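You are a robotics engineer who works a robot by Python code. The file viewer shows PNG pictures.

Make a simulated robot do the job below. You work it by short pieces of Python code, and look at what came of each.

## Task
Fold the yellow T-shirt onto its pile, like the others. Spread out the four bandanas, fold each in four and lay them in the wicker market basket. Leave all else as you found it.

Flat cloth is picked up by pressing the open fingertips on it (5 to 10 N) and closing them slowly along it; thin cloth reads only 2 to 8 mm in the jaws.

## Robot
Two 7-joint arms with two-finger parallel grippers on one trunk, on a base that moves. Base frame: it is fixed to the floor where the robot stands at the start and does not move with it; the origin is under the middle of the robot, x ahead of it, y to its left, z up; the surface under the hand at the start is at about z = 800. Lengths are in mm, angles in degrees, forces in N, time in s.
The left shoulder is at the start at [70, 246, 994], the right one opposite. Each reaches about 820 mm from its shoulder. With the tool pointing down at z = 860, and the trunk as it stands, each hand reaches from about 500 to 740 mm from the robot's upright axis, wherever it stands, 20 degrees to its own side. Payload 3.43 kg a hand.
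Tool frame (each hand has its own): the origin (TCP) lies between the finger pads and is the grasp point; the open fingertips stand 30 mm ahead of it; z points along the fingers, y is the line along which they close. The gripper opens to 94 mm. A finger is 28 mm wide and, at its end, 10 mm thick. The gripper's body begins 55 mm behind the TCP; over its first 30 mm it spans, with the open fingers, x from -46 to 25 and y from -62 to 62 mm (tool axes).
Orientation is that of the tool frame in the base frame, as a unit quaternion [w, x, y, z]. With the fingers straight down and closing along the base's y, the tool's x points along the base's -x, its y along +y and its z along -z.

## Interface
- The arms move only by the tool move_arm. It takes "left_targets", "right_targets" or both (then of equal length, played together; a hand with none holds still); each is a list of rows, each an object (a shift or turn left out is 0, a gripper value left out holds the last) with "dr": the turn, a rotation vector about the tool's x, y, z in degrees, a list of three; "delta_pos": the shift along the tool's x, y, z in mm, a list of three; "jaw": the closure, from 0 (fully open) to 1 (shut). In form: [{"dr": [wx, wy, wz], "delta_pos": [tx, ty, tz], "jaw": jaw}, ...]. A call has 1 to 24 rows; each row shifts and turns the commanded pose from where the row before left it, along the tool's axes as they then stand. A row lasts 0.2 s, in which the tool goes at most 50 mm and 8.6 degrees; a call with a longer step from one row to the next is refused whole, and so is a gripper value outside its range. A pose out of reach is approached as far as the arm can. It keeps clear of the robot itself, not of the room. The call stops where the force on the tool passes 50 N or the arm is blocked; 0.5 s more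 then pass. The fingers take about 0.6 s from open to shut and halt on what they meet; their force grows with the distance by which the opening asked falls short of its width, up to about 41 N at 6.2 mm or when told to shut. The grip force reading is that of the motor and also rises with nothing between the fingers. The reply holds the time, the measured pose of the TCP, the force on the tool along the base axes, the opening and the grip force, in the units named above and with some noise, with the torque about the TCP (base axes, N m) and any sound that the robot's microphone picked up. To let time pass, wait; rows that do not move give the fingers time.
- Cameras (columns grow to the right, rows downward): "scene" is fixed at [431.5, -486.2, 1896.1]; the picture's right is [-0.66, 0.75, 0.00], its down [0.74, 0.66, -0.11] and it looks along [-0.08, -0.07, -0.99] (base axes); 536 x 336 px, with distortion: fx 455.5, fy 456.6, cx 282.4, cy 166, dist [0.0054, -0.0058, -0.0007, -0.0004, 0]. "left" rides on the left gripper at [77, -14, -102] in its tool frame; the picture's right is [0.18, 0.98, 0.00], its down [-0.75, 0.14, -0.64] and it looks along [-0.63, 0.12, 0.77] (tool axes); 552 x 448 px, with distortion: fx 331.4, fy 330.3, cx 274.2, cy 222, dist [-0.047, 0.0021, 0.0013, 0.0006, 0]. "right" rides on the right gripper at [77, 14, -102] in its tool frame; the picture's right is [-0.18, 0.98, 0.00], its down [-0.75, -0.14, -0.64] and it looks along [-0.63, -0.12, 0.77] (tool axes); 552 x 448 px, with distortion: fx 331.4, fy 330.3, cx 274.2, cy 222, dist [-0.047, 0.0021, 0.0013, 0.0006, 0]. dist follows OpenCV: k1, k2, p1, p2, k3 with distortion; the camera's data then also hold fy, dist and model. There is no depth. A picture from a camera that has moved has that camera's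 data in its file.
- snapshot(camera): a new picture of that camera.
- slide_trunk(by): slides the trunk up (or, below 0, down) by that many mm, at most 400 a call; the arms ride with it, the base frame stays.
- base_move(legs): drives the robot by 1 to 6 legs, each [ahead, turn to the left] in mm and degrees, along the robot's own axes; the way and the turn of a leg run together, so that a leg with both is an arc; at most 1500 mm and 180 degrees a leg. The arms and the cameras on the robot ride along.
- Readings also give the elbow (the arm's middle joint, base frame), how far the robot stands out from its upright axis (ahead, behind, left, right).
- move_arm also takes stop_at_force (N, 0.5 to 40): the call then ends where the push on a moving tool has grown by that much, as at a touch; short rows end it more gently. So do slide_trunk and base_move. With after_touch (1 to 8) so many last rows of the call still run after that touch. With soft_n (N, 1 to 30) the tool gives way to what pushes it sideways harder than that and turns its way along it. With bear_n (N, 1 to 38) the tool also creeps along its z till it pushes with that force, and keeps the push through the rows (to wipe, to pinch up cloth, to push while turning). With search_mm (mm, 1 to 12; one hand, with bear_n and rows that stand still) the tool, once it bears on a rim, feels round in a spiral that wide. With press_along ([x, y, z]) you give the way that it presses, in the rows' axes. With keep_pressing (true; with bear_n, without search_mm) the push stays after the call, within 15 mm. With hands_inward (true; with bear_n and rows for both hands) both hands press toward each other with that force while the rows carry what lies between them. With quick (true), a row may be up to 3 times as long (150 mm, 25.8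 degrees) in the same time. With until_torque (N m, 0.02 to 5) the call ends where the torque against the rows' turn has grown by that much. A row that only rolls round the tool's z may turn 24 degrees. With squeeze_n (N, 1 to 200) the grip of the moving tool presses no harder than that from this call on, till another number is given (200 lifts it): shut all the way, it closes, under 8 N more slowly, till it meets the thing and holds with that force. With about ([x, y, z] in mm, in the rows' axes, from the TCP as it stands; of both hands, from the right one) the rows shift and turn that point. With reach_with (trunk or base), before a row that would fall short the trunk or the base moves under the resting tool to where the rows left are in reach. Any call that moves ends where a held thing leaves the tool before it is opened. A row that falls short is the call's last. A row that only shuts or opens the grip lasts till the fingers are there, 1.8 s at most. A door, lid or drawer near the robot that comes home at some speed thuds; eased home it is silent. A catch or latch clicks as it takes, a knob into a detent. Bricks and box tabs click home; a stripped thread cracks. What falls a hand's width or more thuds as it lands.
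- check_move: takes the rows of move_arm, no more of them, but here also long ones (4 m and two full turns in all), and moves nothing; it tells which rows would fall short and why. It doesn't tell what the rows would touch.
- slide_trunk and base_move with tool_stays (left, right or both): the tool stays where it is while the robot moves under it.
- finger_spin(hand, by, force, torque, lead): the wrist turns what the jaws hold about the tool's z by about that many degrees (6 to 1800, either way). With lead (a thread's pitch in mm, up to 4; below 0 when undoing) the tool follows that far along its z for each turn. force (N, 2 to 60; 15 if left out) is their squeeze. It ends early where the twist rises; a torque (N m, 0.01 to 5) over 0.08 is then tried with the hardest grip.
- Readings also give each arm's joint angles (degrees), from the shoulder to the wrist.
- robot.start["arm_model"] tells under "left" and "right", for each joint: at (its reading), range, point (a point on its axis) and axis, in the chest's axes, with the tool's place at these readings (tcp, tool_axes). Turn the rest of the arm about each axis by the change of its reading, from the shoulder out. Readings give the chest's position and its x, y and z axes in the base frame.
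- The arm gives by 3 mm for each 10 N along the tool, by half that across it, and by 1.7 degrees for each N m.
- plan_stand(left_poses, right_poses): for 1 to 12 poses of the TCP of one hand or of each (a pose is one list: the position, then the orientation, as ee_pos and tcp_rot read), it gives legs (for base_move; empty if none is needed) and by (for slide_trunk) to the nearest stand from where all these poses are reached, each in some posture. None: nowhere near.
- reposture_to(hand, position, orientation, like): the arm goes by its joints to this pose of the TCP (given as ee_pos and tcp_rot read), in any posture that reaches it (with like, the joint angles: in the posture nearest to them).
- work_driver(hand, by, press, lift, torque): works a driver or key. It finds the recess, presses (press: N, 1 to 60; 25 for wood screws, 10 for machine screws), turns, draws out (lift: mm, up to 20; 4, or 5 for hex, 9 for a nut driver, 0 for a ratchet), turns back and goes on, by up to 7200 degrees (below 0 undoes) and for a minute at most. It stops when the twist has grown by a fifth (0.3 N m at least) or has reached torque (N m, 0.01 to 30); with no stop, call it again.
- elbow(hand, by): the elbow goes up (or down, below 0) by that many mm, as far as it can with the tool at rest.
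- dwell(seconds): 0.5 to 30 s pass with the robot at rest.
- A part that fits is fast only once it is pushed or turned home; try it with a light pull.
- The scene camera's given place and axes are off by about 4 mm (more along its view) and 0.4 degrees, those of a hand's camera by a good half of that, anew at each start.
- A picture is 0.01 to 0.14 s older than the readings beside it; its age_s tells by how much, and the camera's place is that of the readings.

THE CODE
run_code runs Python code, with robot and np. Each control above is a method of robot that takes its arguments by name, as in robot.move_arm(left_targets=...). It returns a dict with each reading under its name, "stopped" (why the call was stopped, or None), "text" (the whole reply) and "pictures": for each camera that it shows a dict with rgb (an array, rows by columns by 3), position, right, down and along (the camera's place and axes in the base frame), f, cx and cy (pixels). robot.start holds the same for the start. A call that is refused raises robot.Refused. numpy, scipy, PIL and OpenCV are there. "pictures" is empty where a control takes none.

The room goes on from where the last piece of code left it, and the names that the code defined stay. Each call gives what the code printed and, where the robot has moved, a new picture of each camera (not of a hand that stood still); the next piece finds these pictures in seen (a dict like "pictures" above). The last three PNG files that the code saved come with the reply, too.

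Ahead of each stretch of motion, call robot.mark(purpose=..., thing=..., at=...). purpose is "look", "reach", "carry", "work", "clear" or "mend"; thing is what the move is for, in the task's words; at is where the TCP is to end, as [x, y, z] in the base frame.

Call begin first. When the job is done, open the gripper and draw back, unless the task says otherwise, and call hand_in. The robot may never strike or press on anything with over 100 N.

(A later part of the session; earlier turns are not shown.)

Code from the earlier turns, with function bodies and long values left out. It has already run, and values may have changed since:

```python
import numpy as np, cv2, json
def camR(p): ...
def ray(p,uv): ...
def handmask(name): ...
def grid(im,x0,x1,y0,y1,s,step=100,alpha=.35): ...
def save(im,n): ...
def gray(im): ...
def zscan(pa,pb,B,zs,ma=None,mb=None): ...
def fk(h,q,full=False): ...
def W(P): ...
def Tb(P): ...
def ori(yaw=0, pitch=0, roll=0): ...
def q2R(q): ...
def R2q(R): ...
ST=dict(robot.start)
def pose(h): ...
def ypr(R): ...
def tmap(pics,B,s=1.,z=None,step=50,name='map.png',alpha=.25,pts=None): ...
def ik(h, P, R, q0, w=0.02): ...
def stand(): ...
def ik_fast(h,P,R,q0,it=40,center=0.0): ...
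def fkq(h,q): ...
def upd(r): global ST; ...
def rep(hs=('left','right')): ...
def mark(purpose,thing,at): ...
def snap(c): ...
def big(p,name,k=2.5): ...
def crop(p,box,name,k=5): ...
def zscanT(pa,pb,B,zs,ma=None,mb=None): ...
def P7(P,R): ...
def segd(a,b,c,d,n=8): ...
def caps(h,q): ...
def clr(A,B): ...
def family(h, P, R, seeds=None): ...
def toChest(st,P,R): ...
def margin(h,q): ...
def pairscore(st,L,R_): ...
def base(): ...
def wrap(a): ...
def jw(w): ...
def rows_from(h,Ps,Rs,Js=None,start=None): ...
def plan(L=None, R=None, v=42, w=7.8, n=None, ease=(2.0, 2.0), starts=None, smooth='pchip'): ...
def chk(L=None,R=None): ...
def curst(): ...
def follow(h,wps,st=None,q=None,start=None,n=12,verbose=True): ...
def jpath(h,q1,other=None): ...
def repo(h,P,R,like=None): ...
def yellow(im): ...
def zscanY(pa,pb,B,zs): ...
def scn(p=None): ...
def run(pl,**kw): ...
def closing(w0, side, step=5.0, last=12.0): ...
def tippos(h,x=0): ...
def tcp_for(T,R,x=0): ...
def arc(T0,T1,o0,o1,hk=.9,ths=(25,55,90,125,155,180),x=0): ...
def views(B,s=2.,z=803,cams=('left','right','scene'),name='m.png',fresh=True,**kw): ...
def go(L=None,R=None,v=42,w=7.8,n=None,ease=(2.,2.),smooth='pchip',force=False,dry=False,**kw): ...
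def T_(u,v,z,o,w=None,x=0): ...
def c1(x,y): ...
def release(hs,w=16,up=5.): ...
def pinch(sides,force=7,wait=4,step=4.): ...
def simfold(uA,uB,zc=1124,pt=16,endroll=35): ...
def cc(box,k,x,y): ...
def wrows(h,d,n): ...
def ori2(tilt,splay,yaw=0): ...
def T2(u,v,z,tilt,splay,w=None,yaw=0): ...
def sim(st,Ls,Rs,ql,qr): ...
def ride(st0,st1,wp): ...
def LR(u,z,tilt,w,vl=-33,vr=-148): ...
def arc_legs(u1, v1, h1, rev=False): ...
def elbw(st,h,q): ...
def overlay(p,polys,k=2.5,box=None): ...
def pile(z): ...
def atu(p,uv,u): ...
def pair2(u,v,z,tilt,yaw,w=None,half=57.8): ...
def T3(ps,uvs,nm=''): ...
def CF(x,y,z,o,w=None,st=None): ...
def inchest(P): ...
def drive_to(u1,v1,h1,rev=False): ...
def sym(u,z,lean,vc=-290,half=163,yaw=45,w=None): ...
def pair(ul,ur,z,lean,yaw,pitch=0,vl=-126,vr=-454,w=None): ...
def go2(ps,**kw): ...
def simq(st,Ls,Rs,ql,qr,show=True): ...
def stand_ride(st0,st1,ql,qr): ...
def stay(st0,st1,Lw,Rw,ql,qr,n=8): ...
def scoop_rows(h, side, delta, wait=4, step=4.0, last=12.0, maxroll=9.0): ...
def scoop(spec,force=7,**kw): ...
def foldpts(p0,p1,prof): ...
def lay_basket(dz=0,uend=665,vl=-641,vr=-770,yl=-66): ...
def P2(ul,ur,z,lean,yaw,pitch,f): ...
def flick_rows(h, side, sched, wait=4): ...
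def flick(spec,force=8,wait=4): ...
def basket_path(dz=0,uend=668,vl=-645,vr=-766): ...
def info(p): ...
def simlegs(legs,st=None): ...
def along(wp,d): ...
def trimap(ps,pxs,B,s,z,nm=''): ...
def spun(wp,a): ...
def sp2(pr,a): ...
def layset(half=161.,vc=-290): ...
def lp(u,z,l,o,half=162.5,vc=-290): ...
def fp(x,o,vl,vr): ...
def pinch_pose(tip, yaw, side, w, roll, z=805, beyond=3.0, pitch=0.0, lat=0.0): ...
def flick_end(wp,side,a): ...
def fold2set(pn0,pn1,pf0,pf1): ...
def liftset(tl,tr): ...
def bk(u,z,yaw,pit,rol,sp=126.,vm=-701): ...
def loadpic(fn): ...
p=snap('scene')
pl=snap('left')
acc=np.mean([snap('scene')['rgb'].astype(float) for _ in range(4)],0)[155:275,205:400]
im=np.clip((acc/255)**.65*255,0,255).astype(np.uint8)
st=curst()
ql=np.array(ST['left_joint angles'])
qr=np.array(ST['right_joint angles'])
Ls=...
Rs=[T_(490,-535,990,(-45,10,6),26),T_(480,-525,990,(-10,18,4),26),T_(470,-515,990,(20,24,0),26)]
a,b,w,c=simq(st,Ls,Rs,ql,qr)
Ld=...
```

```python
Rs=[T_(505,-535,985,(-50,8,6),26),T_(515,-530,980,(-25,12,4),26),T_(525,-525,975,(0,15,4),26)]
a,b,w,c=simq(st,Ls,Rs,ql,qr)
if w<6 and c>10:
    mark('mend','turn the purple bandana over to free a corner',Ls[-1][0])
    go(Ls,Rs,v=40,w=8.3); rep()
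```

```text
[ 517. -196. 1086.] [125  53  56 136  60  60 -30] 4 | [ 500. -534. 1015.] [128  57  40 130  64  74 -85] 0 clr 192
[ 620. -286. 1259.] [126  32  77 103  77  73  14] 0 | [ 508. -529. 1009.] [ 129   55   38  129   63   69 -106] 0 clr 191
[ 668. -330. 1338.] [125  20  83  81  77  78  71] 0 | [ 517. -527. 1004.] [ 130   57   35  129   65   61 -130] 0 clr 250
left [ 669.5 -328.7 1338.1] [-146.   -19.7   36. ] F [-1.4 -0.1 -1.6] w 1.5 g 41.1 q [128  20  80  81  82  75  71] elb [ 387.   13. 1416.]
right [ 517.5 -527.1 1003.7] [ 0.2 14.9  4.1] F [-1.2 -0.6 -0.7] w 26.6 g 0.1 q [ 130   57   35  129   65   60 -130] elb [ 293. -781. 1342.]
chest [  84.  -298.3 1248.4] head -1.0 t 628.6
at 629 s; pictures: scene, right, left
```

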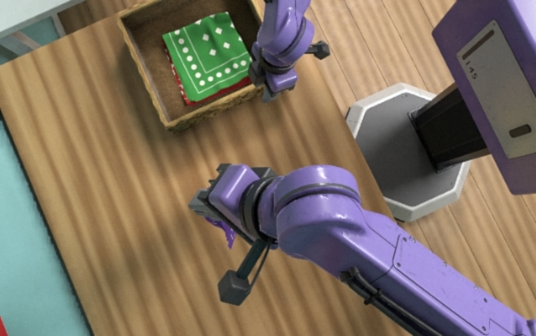

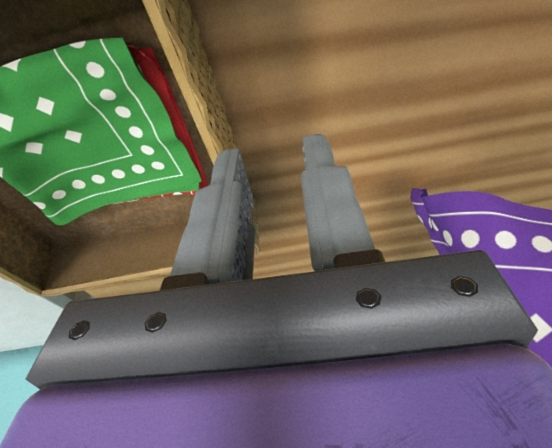

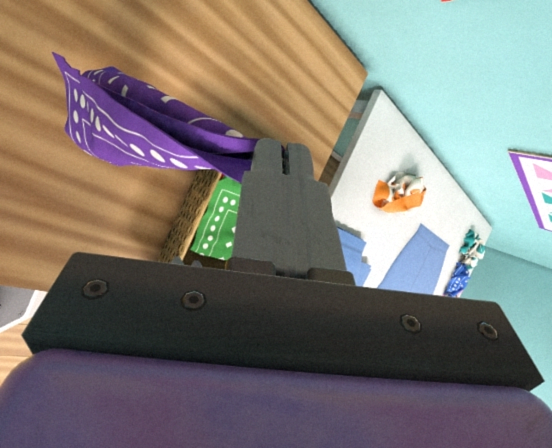

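```python
pl=snap('left'); im=pl['rgb'][30:200,30:300].astype(float); im=np.clip((im/255)**.7*255,0,255).astype(np.uint8)
save(cv2.resize(im,None,fx=4.5,fy=4.5,interpolation=cv2.INTER_CUBIC),'c43_l.png')
ps=snap('scene'); crop(ps,(170,140,310,270),'c43_s.png',k=6); pr=snap('right'); print(Tb(pl['position']))
for uv in [(55,52),(110,68),(68,130),(130,170),(250,150)]:
    d=Tb(ray(pl,[uv])[0]); o=Tb(pl['position']); print(uv,[(o+d*(z-o[2])/d[2]).round() for z in (900,980,1100)])
```

```text
[ 668.84918048 -244.48835099 1433.2       ]
(55, 52) [array([ 733., -270.,  900.]), array([ 724., -266.,  980.]), array([ 709., -260., 1100.])]
(110, 68) [array([ 751., -334.,  900.]), array([ 739., -320.,  980.]), array([ 720., -300., 1100.])]
(68, 130) [array([ 649., -318.,  900.]), array([ 652., -307.,  980.]), array([ 656., -291., 1100.])]
(130, 170) [array([ 630., -416.,  900.]), array([ 636., -390.,  980.]), array([ 644., -352., 1100.])]
(250, 150) [array([ 752., -602.,  900.]), array([ 740., -549.,  980.]), array([ 721., -468., 1100.])]
at 632 s; pictures: c43_l.png, c43_s.png
```

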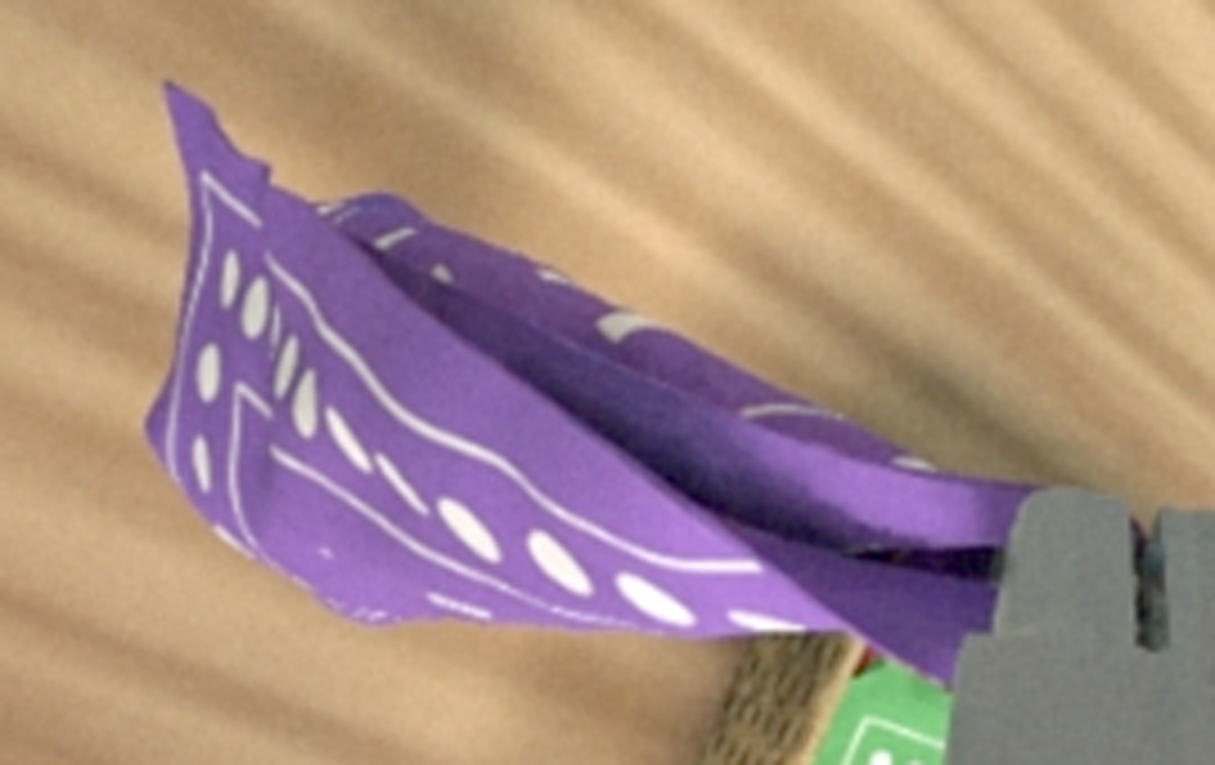

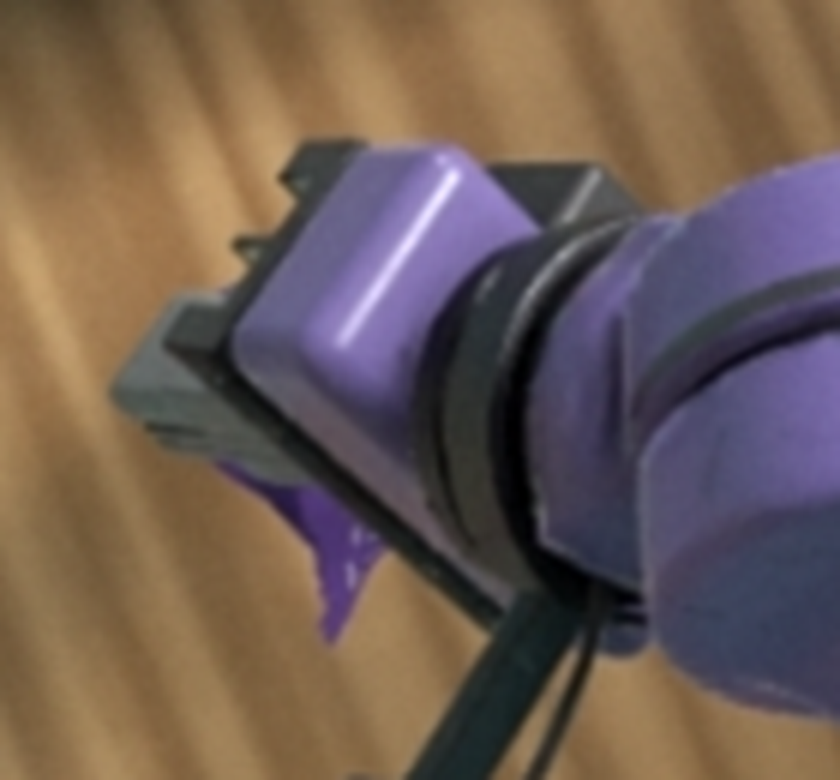

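```python
st=curst(); ql=np.array(ST['left_joint angles']); qr=np.array(ST['right_joint angles'])
for yw in (235,250,265):
    Ls=[T_(500,-370,1300,(yw,-8,36)),T_(520,-365,1250,(yw,-8,36)),T_(625,-325,1100,(yw,-8,36)),T_(735,-190,935,(yw-5,-12,33)),T_(750,-160,915,(yw-10,-14,32))]
    Rs=[T_(540,-560,985,(-20,12,4))]*5
    print(yw,Ls[0][1][:,2].round(2)); simq(st,Ls,Rs,ql,qr)
```

```text
235 [ 0.55 -0.24 -0.8 ]
[ 484. -363. 1324.] [140  20  86 109  80  87 120] 0 | [ 533. -560. 1014.] [ 132   58   35  124   68   67 -119] 0 clr 148
[ 504. -358. 1274.] [135  21  82 113  75  81 125] 0 | [ 533. -560. 1014.] [ 132   58   35  124   68   67 -119] 0 clr 134
[ 609. -318. 1124.] [118  24  66 109  58  63 130] 0 | [ 533. -560. 1014.] [ 132   58   35  124   68   67 -119] 0 clr 162
[ 719. -184.  960.] [100  32  55  89  58  39 112] 0 | [ 533. -560. 1014.] [ 132   58   35  124   68   67 -119] 0 clr 301
[ 734. -153.  940.] [97 33 54 84 65 34 99] 0 | [ 533. -560. 1014.] [ 132   58   35  124   68   67 -119] 0 clr 337
250 [ 0.59 -0.1  -0.8 ]
[ 482. -367. 1324.] [144  14  83 105  78  94 131] 0 | [ 533. -560. 1014.] [ 132   58   35  124   68   67 -119] 0 clr 147
[ 502. -362. 1274.] [139  14  80 109  73  89 136] 0 | [ 533. -560. 1014.] [ 132   58   35  124   68   67 -119] 0 clr 133
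[ 607. -322. 1124.] [122  17  64 107  57  71 144] 0 | [ 533. -560. 1014.] [ 132   58   35  124   68   67 -119] 0 clr 149
[ 718. -188.  960.] [103  26  51  89  50  47 134] 0 | [ 533. -560. 1014.] [ 132   58   35  124   68   67 -119] 0 clr 277
[ 733. -157.  940.] [101  28  49  85  53  41 125] 0 | [ 533. -560. 1014.] [ 132   58   35  124   68   67 -119] 0 clr 312
265 [ 0.6   0.06 -0.8 ]
[ 482. -372. 1324.] [147   7  81  99  77 103 139] 0 | [ 533. -560. 1014.] [ 132   58   35  124   68   67 -119] 0 clr 145
[ 502. -367. 1274.] [142   7  78 103  73  97 145] 0 | [ 533. -560. 1014.] [ 132   58   35  124   68   67 -119] 0 clr 131
[ 607. -327. 1124.] [124   9  63 102  59  80 155] 0 | [ 533. -560. 1014.] [ 132   58   35  124   68   67 -119] 0 clr 125
[ 718. -192.  960.] [104  19  48  87  50  56 147] 0 | [ 533. -560. 1014.] [ 132   58   35  124   68   67 -119] 0 clr 245
[ 733. -162.  940.] [102  21  46  83  51  51 141] 0 | [ 533. -560. 1014.] [ 132   58   35  124   68   67 -119] 0 clr 280
at 632 s; pictures: none, as the robot has not moved
```

```python
Ls=[T_(475,-372,1305,(263,-15,36))]; Rs=[T_(545,-565,985,(-25,12,4),26)]
simq(st,Ls,Rs,ql,qr)
mark('work','spread out the purple bandana',Ls[-1][0])
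go(Ls,Rs,v=26); rep(['left'])
pl=snap('left'); im=pl['rgb'][0:230,0:330].astype(float); im=np.clip((im/255)**.7*255,0,255).astype(np.uint8)
save(cv2.resize(im,None,fx=3.5,fy=3.5,interpolation=cv2.INTER_CUBIC),'c44_l.png')
```

```text
[ 457. -376. 1328.] [151   3  81  98  78 107 133] 0 | [ 538. -564. 1014.] [ 131   57   35  123   68   68 -115] 0 clr 148
left [ 456.1 -376.9 1328.4] [-97.1 -15.   36.1] F [-1.1  0.2 -0.5] w 1.5 g 41.7 q [151   3  82  98  77 108 133] elb [ 304.  -69. 1499.]
chest [  84.  -298.5 1247.9] head -1.0 t 634.7
at 635 s; pictures: scene, right, left, c44_l.png
```

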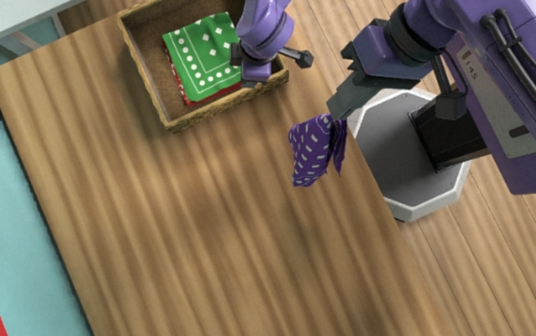

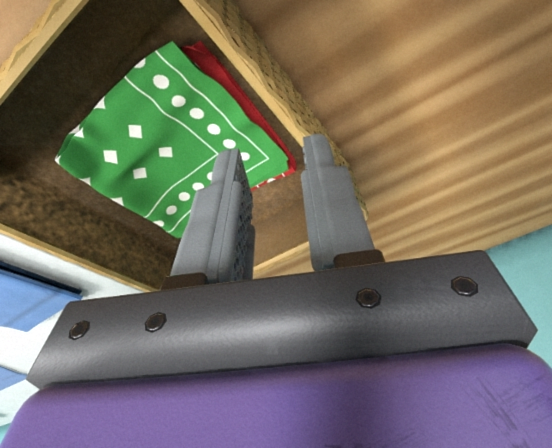

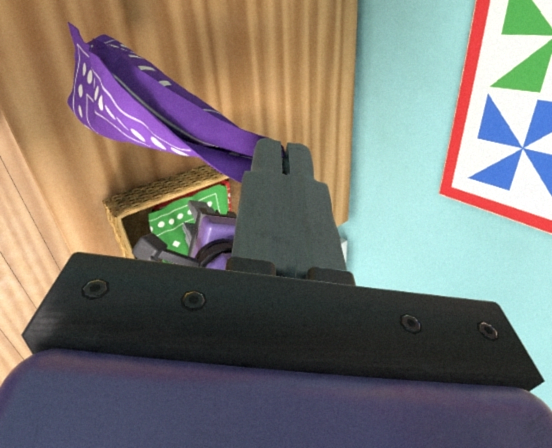

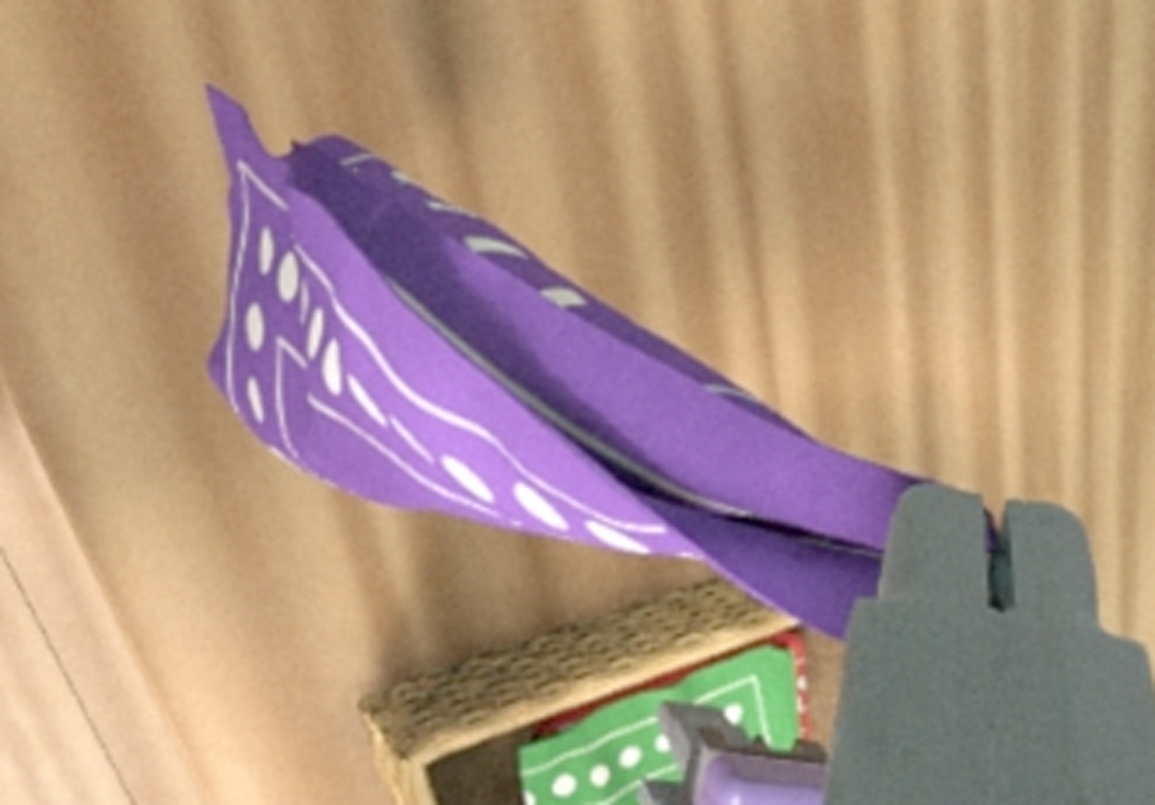

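```python
Ls=[T_(492,-367,1268,(263,-15,36)),T_(530,-357,1222,(263,-15,36)),T_(630,-322,1095,(262,-14,36)),T_(728,-205,945,(258,-14,33)),T_(745,-170,920,(252,-15,32))]
follow('left',Ls)
mark('work','spread out the purple bandana',Ls[-1][0])
go(Ls,v=30); rep(['left'])
p=snap('scene'); tmap([('scene',scn(p))],(380,830,-520,-50),2.2,z=808,name='c45_map.png')
```

```text
left [ 473.73233728 -371.08585748 1291.44351226] [147   4  79 102  75 104 138] err 0.0 elbow [234. 236. 240.]
left [ 511.73233728 -361.08585748 1245.44351226] [141   4  75 103  71  98 142] err 0.0 elbow [260. 240. 220.]
left [ 611.72088671 -325.36030916 1118.54957196] [124   6  61 100  58  82 149] err 0.0 elbow [318. 253. 152.]
left [ 710.75236565 -207.55666771  969.41275403] [106  17  49  88  49  59 146] err 0.0 elbow [348. 311.  57.]
left [ 727.84571146 -171.34982858  944.57454674] [103  21  47  85  50  51 139] err 0.0 elbow [345. 332.  41.]
left [ 727.6 -170.4  944.6] [-107.9  -14.8   32.1] F [-1.1 -1.1  0.2] w 1.5 g 41.2 q [102  22  47  85  49  51 139] elb [ 434.   30. 1289.]
chest [  84.  -298.3 1248.2] head -1.0 t 639.8
at 640 s; pictures: scene, left, c45_map.png
```

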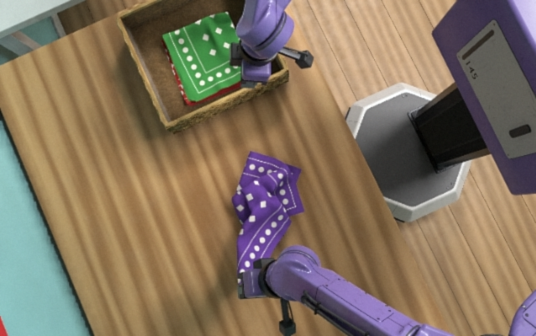

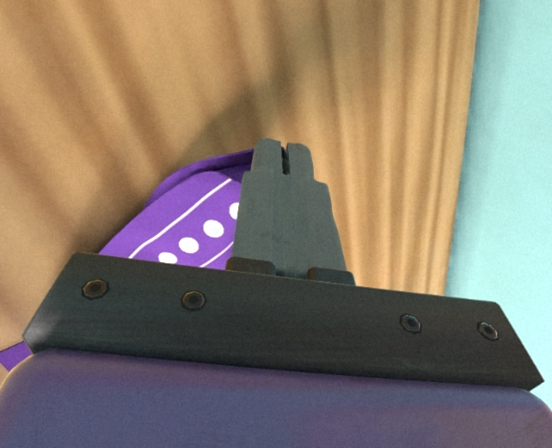

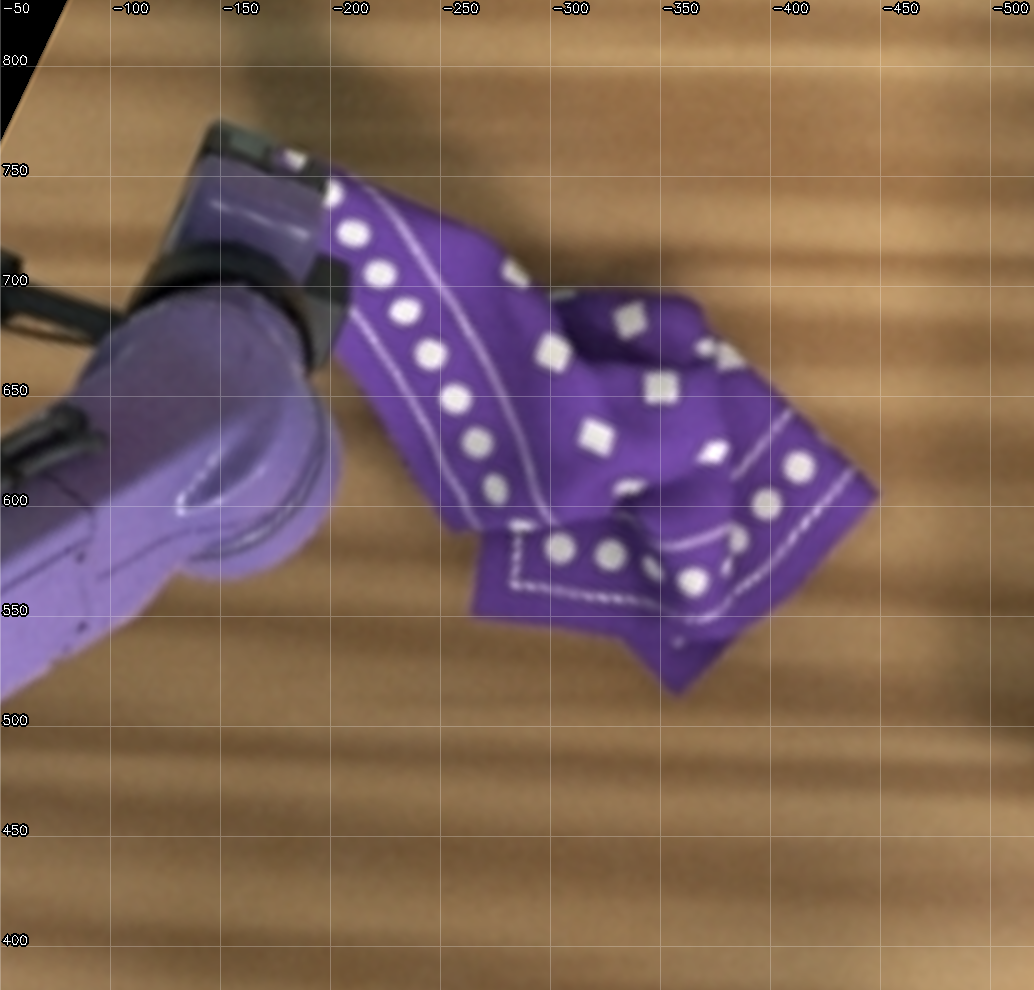

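```python
st=curst(); ql=np.array(ST['left_joint angles']); qr=np.array(ST['right_joint angles'])
gr=pinch_pose((550,-263),-140,1,25,3.5,z=805,beyond=2.5); hr=T_(553,-275,850,(-140,2,3.5),25)
for lw in (T_(745,-170,920,(252,-15,32)),T_(755,-140,925,(240,-8,32))):
    simq(st,[lw]*4,[T_(545,-430,930,(-85,6,4)),hr,gr,flick_end(gr,1,-2)],ql,qr); print()
```

```text
[ 728. -171.  945.] [102  22  47  85  50  51 139] 0 | [ 543. -427.  960.] [107  30  54 108  69  76 -43] 0 clr 106
[ 728. -171.  945.] [102  22  47  85  50  51 139] 0 | [ 553. -273.  880.] [87  3 64 78 68 79 12] 0 clr 6
[ 728. -171.  945.] [102  22  47  85  50  51 139] 0 | [ 555. -269.  835.] [81  1 62 73 65 74 14] 0 clr 20
[ 728. -171.  945.] [102  22  47  85  50  51 139] 0 | [ 562. -278.  836.] [80  3 63 72 67 73 11] 0 clr 24

[ 739. -135.  950.] [102  32  50  84  68  36 114] 0 | [ 543. -427.  960.] [107  30  54 108  69  76 -43] 0 clr 182
[ 739. -135.  950.] [102  32  50  84  68  36 114] 0 | [ 553. -273.  880.] [87  3 64 78 68 79 12] 0 clr 59
[ 739. -135.  950.] [102  32  50  84  68  36 114] 0 | [ 555. -269.  835.] [81  1 62 73 65 74 14] 0 clr 73
[ 739. -135.  950.] [102  32  50  84  68  36 114] 0 | [ 562. -278.  836.] [80  3 63 72 67 73 11] 0 clr 78
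at 640 s; pictures: none, as the robot has not moved
```

```python
mark('reach','a second corner of the purple bandana',hr[0])
go([T_(749,-160,922,(247,-12,32)),T_(753,-145,924,(241,-8,32))],[T_(545,-430,940,(-85,6,4),25),hr]); rep()
a=tmap([('right',snap('right'))],(510,630,-330,-210),6,z=802,step=20,name='c46.png')
```

```text
left [ 736.9 -141.3  949.2] [-118.9   -8.4   32.1] F [-1.  -1.3 -0.9] w 1.5 g 41.0 q [102  32  50  85  64  37 118] elb [ 418.   74. 1281.]
right [ 552.5 -272.5  879.1] [-139.7    2.4    3.4] F [-0.  -1.  -0.4] w 26.6 g 0.1 q [87  2 62 77 70 78 12] elb [ 439. -536. 1221.]
chest [  84.1 -298.1 1248.3] head -1.0 t 643.8
at 644 s; pictures: scene, right, left, c46.png
```

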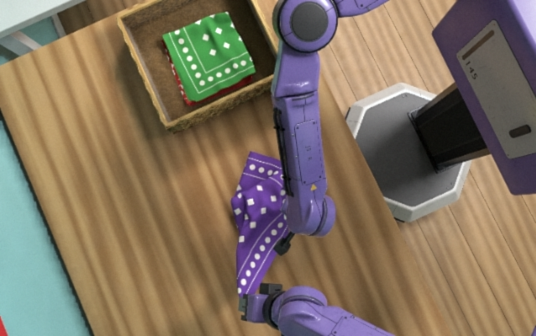

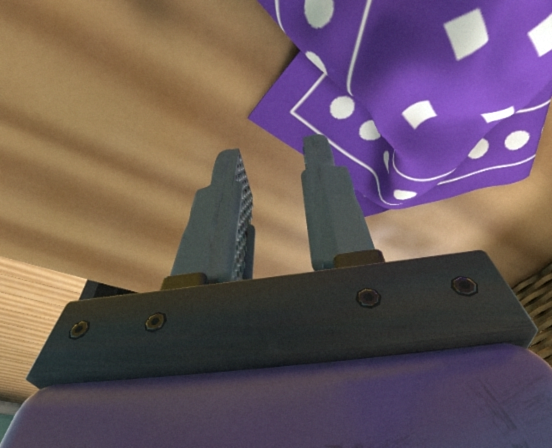

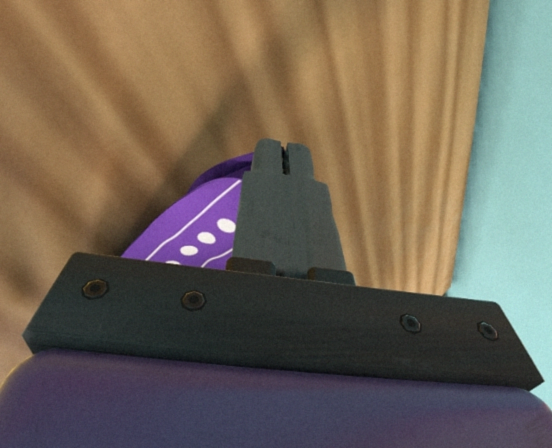

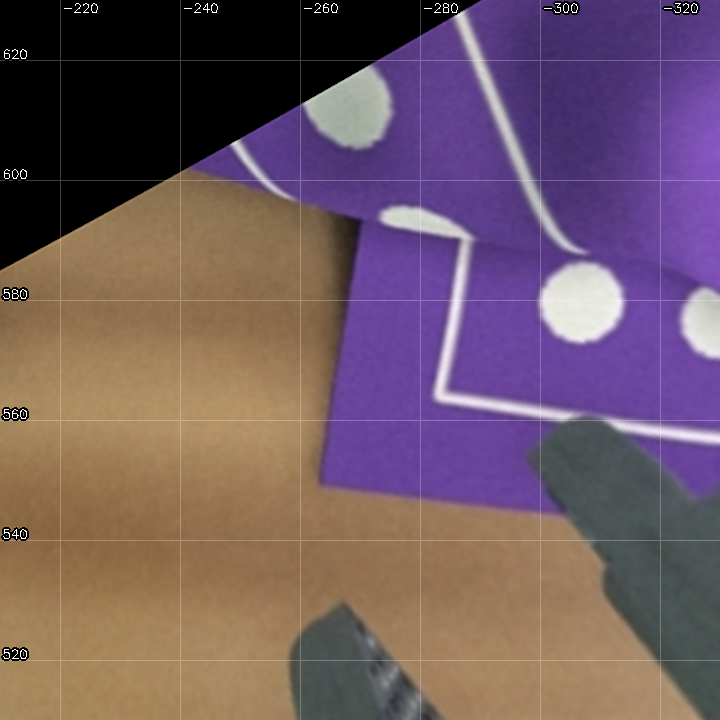

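```python
gr=pinch_pose((549,-263.5),-143,1,26,3,z=804.5,beyond=3)
go(None,[along(gr,-12),gr],v=20); p0=snap('right')
mark('work','pinch a second corner of the purple bandana',gr[0])
S1=[(22,.5),(18,1),(14.5,1),(11.5,0),(5,-2)]
flick({'right':(1,S1)},force=7.5); rep(['right']); p1=snap('right')
save(cv2.resize(np.hstack([p['rgb'][60:240,140:410] for p in (p0,p1)]),None,fx=2.8,fy=2.8,interpolation=cv2.INTER_CUBIC),'c47.png')
```

```text
['left_mean force: [-1.01, -0.75, -0.75]', 'right_mean force: [-0.6, 2.68, 7.58]']
right [ 561.2 -278.8  832.1] [-143.3   -0.5    1.2] F [-1.   2.4  8.9] w 1.9 g 11.7 q [81  3 62 72 68 71 15] elb [ 434. -541. 1188.]
chest [  82.7 -297.7 1248.3] head -1.0 t 647.4
at 647 s; pictures: scene, right, c47.png
```

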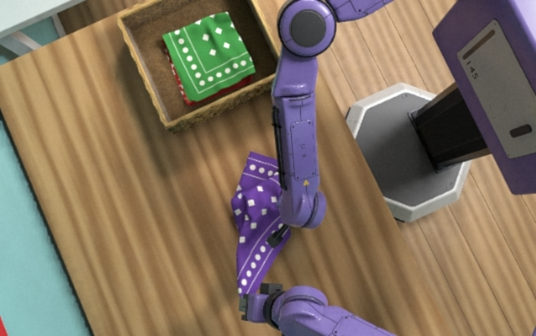

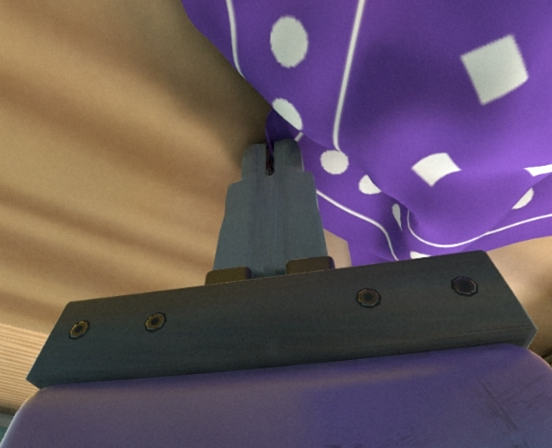

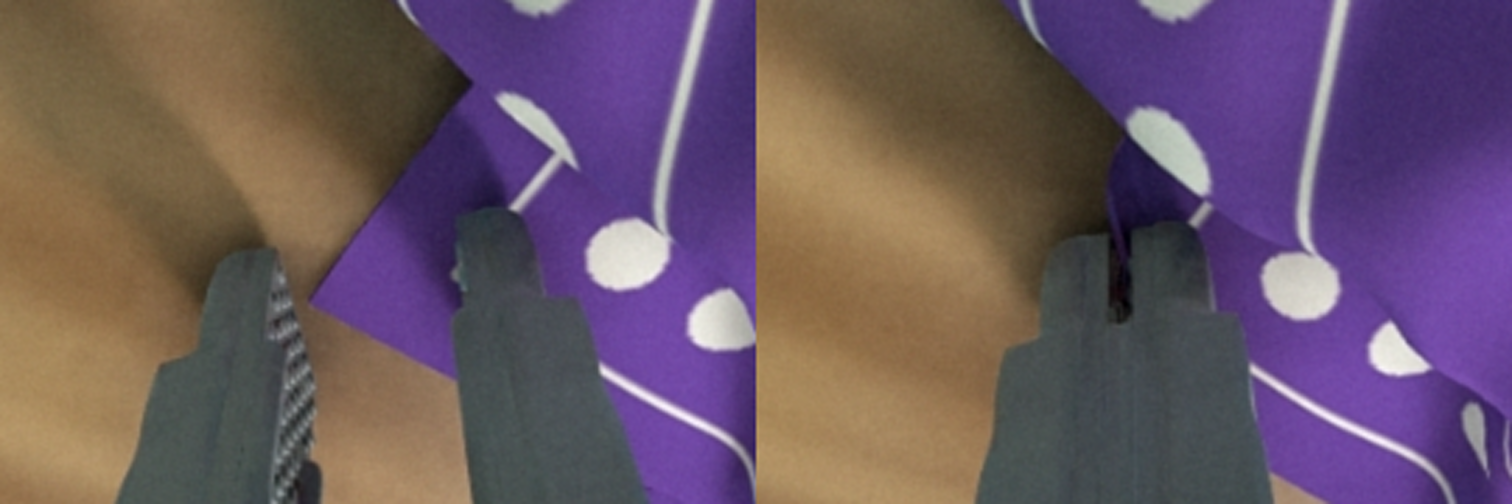

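```python
VC=-250
def sl(pr,a=180): return (spun(pr[0],a),pr[1])
st=curst(); ql=np.array(ST['left_joint angles']); qr=np.array(ST['right_joint angles'])
up=[(T_(748,-135,960,(238,-5,30)),T_(556,-290,870,(-130,0,6))),
    (T_(735,-110,1080,(232,-2,27)),T_(610,-375,1040,(-85,0,18))),
    sl(sym(740,1185,24,half=152,vc=VC))]
def LAY(half,vc): return [sym(u,z,l,half=half,vc=vc) for u,z,l in [(786,1166,25),(778,1141,25),(735,1130,24),(690,1092,24),(570,960,26),(428,819,26),(392,809,28)]]
lay=[sl(x) for x in LAY(162.5,VC)]
F1=[(404,405,837,23,48,-3),(432,431,875,15,57,-11),(470,465,919,3,74,-21),(492,484,928,-8,86,-24)]
F2=[(659,650,905,-18,98,-21),(693,683,868,-24,105,-17),(713,703,830,-29,112,-14),(720,711,811,-30,114,-14)]
f1=[sl(pair(*x,vl=VC+162,vr=VC-162)) for x in F1]; f2=[sl(pair(*x,vl=VC+155,vr=VC-168)) for x in F2]
ps=up+lay+f1
a,b,w,c=simq(st,[a for a,b in ps],[b for a,b in ps],ql,qr)
simq((st[0]+127,st[1],st[2],st[3]),[a for a,b in f2],[b for a,b in f2],a,b)
print([round(np.linalg.norm(a[0]+a[1][:,2]*30-b[0]-b[1][:,2]*30)) for a,b in up])
```

```text
[ 734. -129.  986.] [105  36  52  85  79  41 100] 0 | [ 554. -288.  900.] [92  6 61 85 67 76  7] 0 clr 80
[ 724. -102. 1107.] [117  43  57  87  93  59  73] 0 | [ 601. -376. 1069.] [116  28  61 105  71  74 -41] 0 clr 172
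[ 731.  -89. 1212.] [123  38  60  73 101  80  50] 0 | [ 731. -411. 1212.] [ 116   25   71   68   94   81 -121] 0 clr 230
[ 777.  -79. 1193.] [116  32  61  57 104  80  41] 0 | [ 777. -421. 1193.] [ 110   19   72   52   96   82 -130] 0 clr 253
[ 769.  -79. 1168.] [115  35  61  63 103  76  45] 0 | [ 769. -421. 1168.] [ 109   22   71   58   95   78 -126] 0 clr 253
[ 726.  -79. 1157.] [119  42  59  78 100  73  53] 0 | [ 726. -421. 1157.] [ 112   30   70   74   92   74 -117] 0 clr 250
[ 681.  -79. 1119.] [121  50  56  93  95  66  62] 0 | [ 681. -421. 1119.] [ 112   37   68   90   88   68 -106] 0 clr 250
[561. -78. 987.] [117  67  44 122  71  48  87] 0 | [ 561. -422.  987.] [105  49  58 119  62  51 -74] 0 clr 256
[419. -78. 846.] [ 93  74  36 132  19  38 123] 0 | [ 419. -422.  846.] [ 82  51  49 130  11  51 -42] 0 clr 256
[382. -78. 835.] [ 86  79  36 135   5  37 130] 0 | [ 382. -422.  835.] [ 76  54  48 133  -2  54 -37] 0 clr 261
[396. -79. 865.] [ 96  80  35 138  25  43 117] 0 | [ 397. -421.  865.] [ 84  53  49 135  16  55 -42] 0 clr 250
[428. -79. 903.] [105  77  39 134  55  51 106] 0 | [ 427. -421.  903.] [ 92  54  54 132  47  54 -51] 0 clr 247
[471. -77. 947.] [109  72  47 124  83  61 101] 0 | [ 466. -423.  947.] [ 95  54  63 123  77  59 -60] 0 clr 265
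[497. -76. 955.] [107  66  50 113  96  67  99] 0 | [ 489. -424.  955.] [ 93  52  66 113  89  65 -63] 0 clr 275
[667. -84. 932.] [100  53  53  97 105  71 101] 0 | [ 658. -429.  932.] [ 89  44  67  97  96  71 -65] 0 clr 272
[703. -84. 894.] [ 92  43  54  80 110  76  99] 0 | [ 693. -429.  894.] [ 84  34  67  80 101  77 -69] 0 clr 269
[724. -84. 855.] [ 84  34  55  64 114  81  96] 0 | [ 714. -429.  855.] [ 78  27  67  64 104  81 -72] 0 clr 277
[731. -83. 836.] [ 81  31  56  57 116  82  94] 0 | [ 722. -430.  836.] [ 75  24  67  57 106  82 -75] 0 clr 282
[263, 296, 304]
at 647 s; pictures: none, as the robot has not moved
```

```python
mark('work','spread out the purple bandana',up[-1][1][0])
go2(up,v=34); rep()
p=snap('scene'); crop(p,(130,100,400,336),'c48_s.png',k=3)
```

```text
left [ 734.7  -89.4 1212.7] [-1.35e+02  1.00e-01  2.37e+01] F [-0.3 -0.6 -0.9] w 1.5 g 40.8 q [123  38  61  72 100  81  49] elb [ 374.  101. 1368.]
right [ 734.5 -410.7 1207.5] [-45.   -0.2  23.6] F [-0.9 -0.  -2. ] w 1.9 g 11.5 q [ 116   25   71   67   94   81 -121] elb [ 400. -647. 1358.]
chest [  84.2 -298.1 1248.2] head -1.0 t 651.1
at 651 s; pictures: scene, right, left, c48_s.png
```

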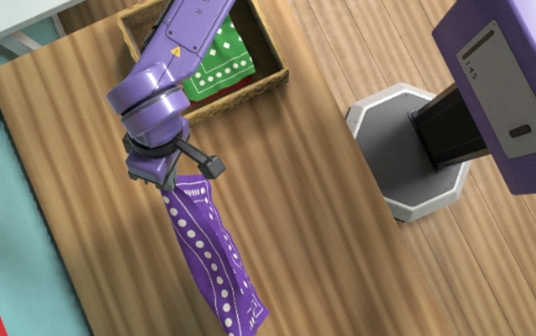

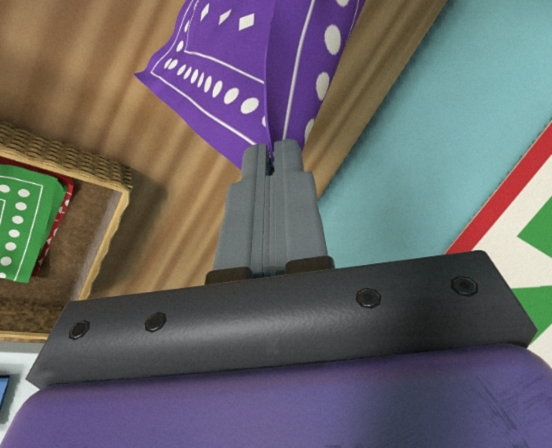

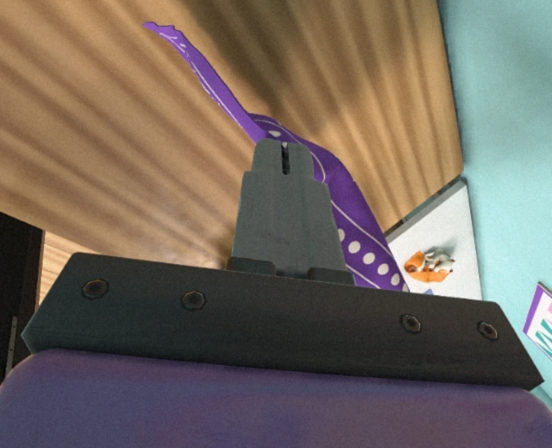

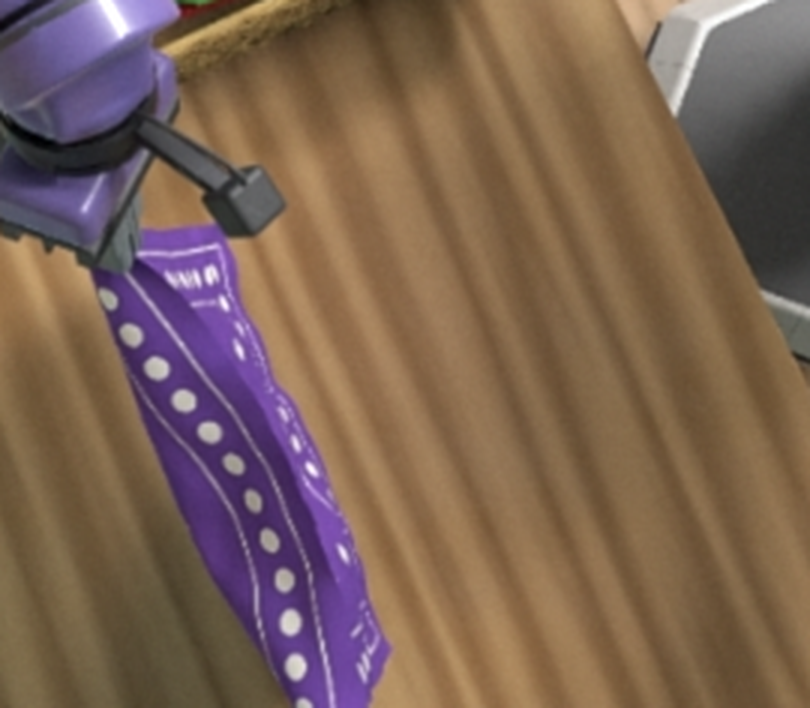

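```python
tg=sl(sym(783,1170,25,half=164.5,vc=VC))
go2([tg],v=5,ease=(0,0),stop_at_force=3); rep(); print(tippos('left').round(1),tippos('right').round(1))
p=snap('scene'); crop(p,(110,100,380,336),'c49_s.png',k=3)
```

```text
left [ 774.1  -77.1 1196.5] [-1.351e+02 -1.000e-01  2.470e+01] F [-0.8 -0.8 -0.5] w 1.5 g 41.3 q [117  33  62  59 102  81  42] elb [ 398.   77. 1351.]
right [ 773.6 -423.6 1197.5] [-45.2  -0.   25.1] F [-0.8 -0.1 -1.4] w 1.9 g 11.6 q [ 111   20   71   54   96   81 -129] elb [ 414. -625. 1341.]
chest [  83.9 -298.  1248.3] head -1.0 t 656.8
[ 783.   -85.9 1169.2] [ 782.7 -414.7 1170.3]
at 657 s; pictures: scene, right, left, c49_s.png
```

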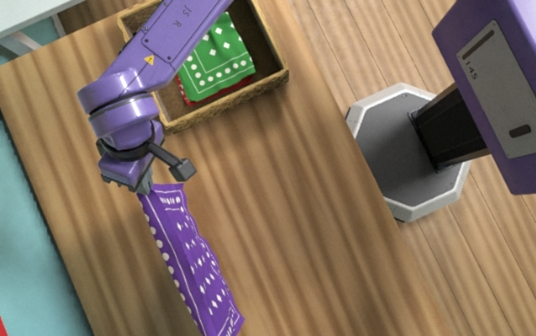

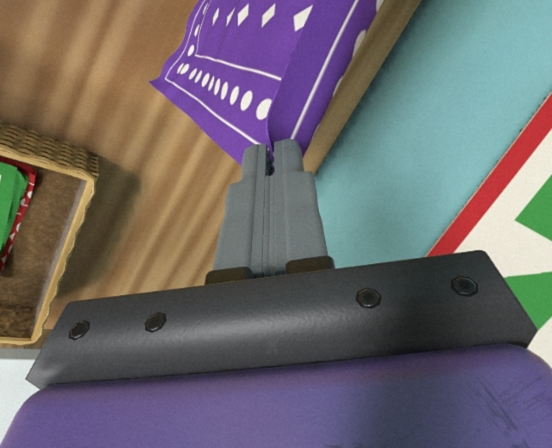

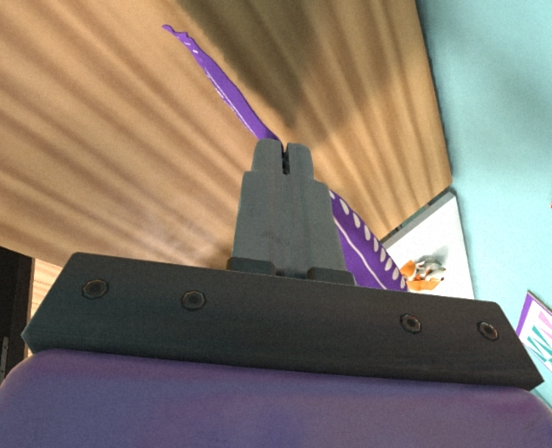

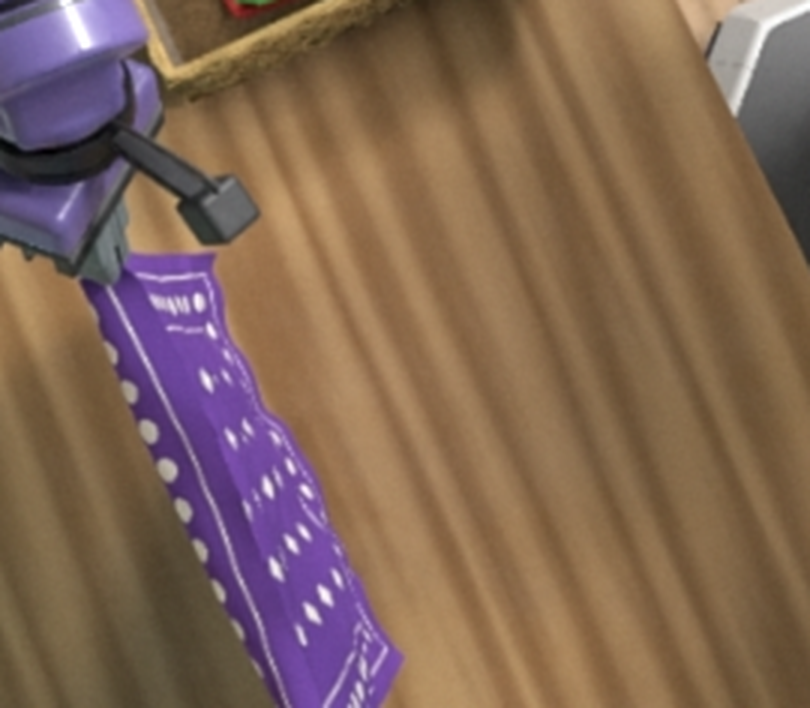

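```python
lay=[sl(sym(u,z,l,half=h,vc=VC)) for u,z,l,h in [(778,1143,25,165),(735,1131,24,165),(690,1092,24,165),(570,960,26,164.5),(428,819,26,164),(392,809,28,163.5)]]
mark('work','spread out the purple bandana',lay[-1][1][0])
go2(lay[:3],v=26,ease=(2,0)); go2(lay[3:],v=30,ease=(0,2)); rep()
p=snap('scene'); tmap([('scene',scn(p))],(340,800,-500,-20),2.,z=802,name='c50_map.png')
```

```text
left [381.3 -78.5 837.2] [-1.346e+02  1.000e-01  2.750e+01] F [ 0.4 -0.6 -0.8] w 1.5 g 40.7 q [ 87  79  35 136   6  38 129] elb [ 231.  227. 1220.]
right [ 382.1 -422.7  835.6] [-45.4  -0.2  28. ] F [-0.7  0.1 -2.2] w 1.9 g 11.5 q [ 76  54  48 134  -2  54 -37] elb [ 322. -770. 1182.]
chest [  84.1 -298.  1247.6] head -1.0 t 663.0
at 663 s; pictures: scene, right, left, c50_map.png
```

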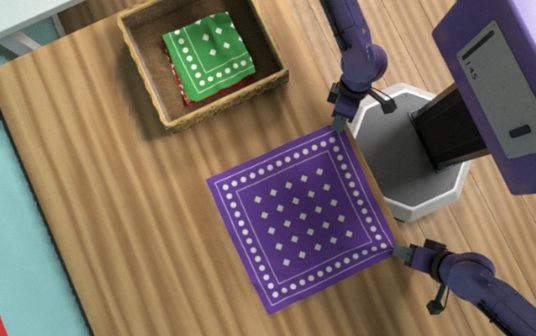

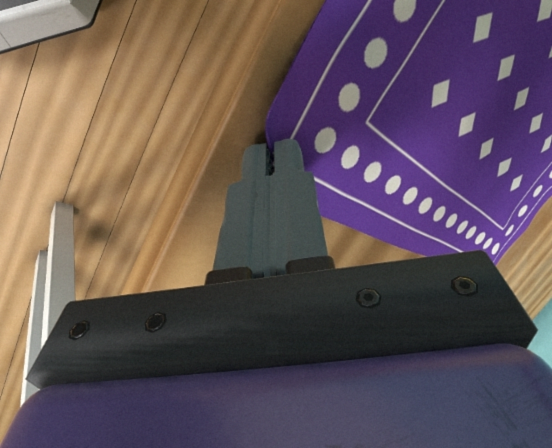

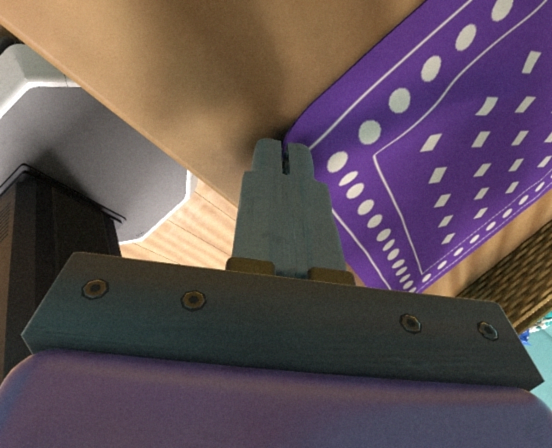

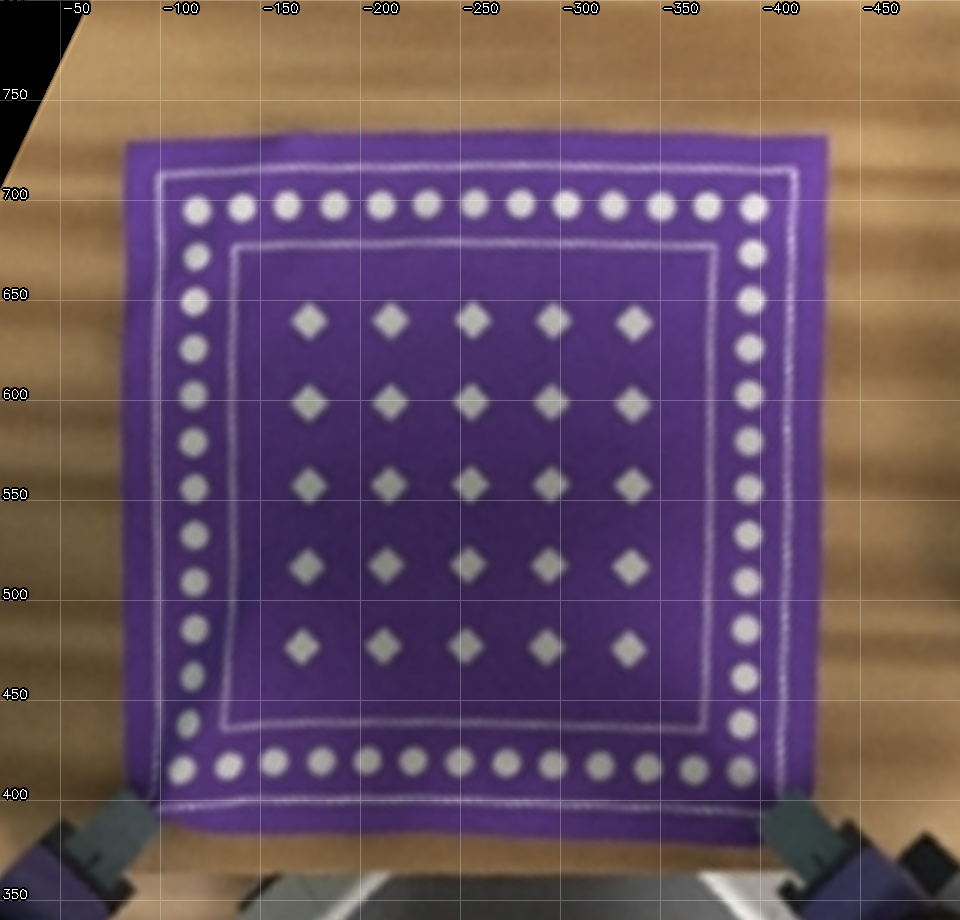

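```python
f1=[sl(pair(*x,vl=a,vr=b)) for x,a,b in zip([(404,405,837,23,48,-3),(431,431,875,15,57,-11),(468,467,919,3,74,-21),(489,487,928,-8,86,-24)],(-87,-87.5,-88.5,-90),(-413.5,-414,-415,-416))]
f2=[sl(pair(*x,vl=a,vr=b)) for x,a,b in zip([(656,654,905,-18,98,-21),(690,688,868,-24,105,-17),(710,708,830,-29,112,-14)],(-92,-93,-94),(-418,-419,-419.5))]
mark('work','fold the purple bandana in half',f2[-1][1][0])
go2(f1,v=26,ease=(2,1))
upd(robot.base_move(legs=[[126,0]])); print(np.round(base(),1),tippos('left').round(1),tippos('right').round(1))
go2(f2,v=24,ease=(1,2)); rep(); print(tippos('left').round(1),tippos('right').round(1))
def corners(Bl,Br,name,z=802,s=5):
    a=tmap([('left',snap('left'))],Bl,s,z=z,name=None); b=tmap([('right',snap('right'))],Br,s,z=z,name=None)
    save(np.hstack([grid(a,*Bl,s,20,.25),grid(b,*Br,s,20,.25)]),name)
corners((640,760,-180,-60),(640,760,-460,-340),'c51.png')
```

```text
[ 207.5 -298.9   -1.2] [612.5 -93.6 929.2] [ 609.4 -419.3  929. ]
left [723.3 -83.  854.3] [-68.1  14.1 -28.9] F [ 0.2  0.8 -0.6] w 1.5 g 41.4 q [ 85  35  54  64 116  80  95] elb [ 537.   85. 1209.]
right [ 721.2 -430.8  853.7] [-112.   -13.9  -29.2] F [ 0.5 -0.7 -2. ] w 1.9 g 11.2 q [ 78  24  67  60 105  82 -74] elb [ 539. -649. 1180.]
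chest [ 209.4 -300.5 1248. ] head -1.2 t 669.2
[712.3 -94.3 828.8] [ 710.  -419.4  828.3]
at 669 s; pictures: scene, right, left, c51.png
```

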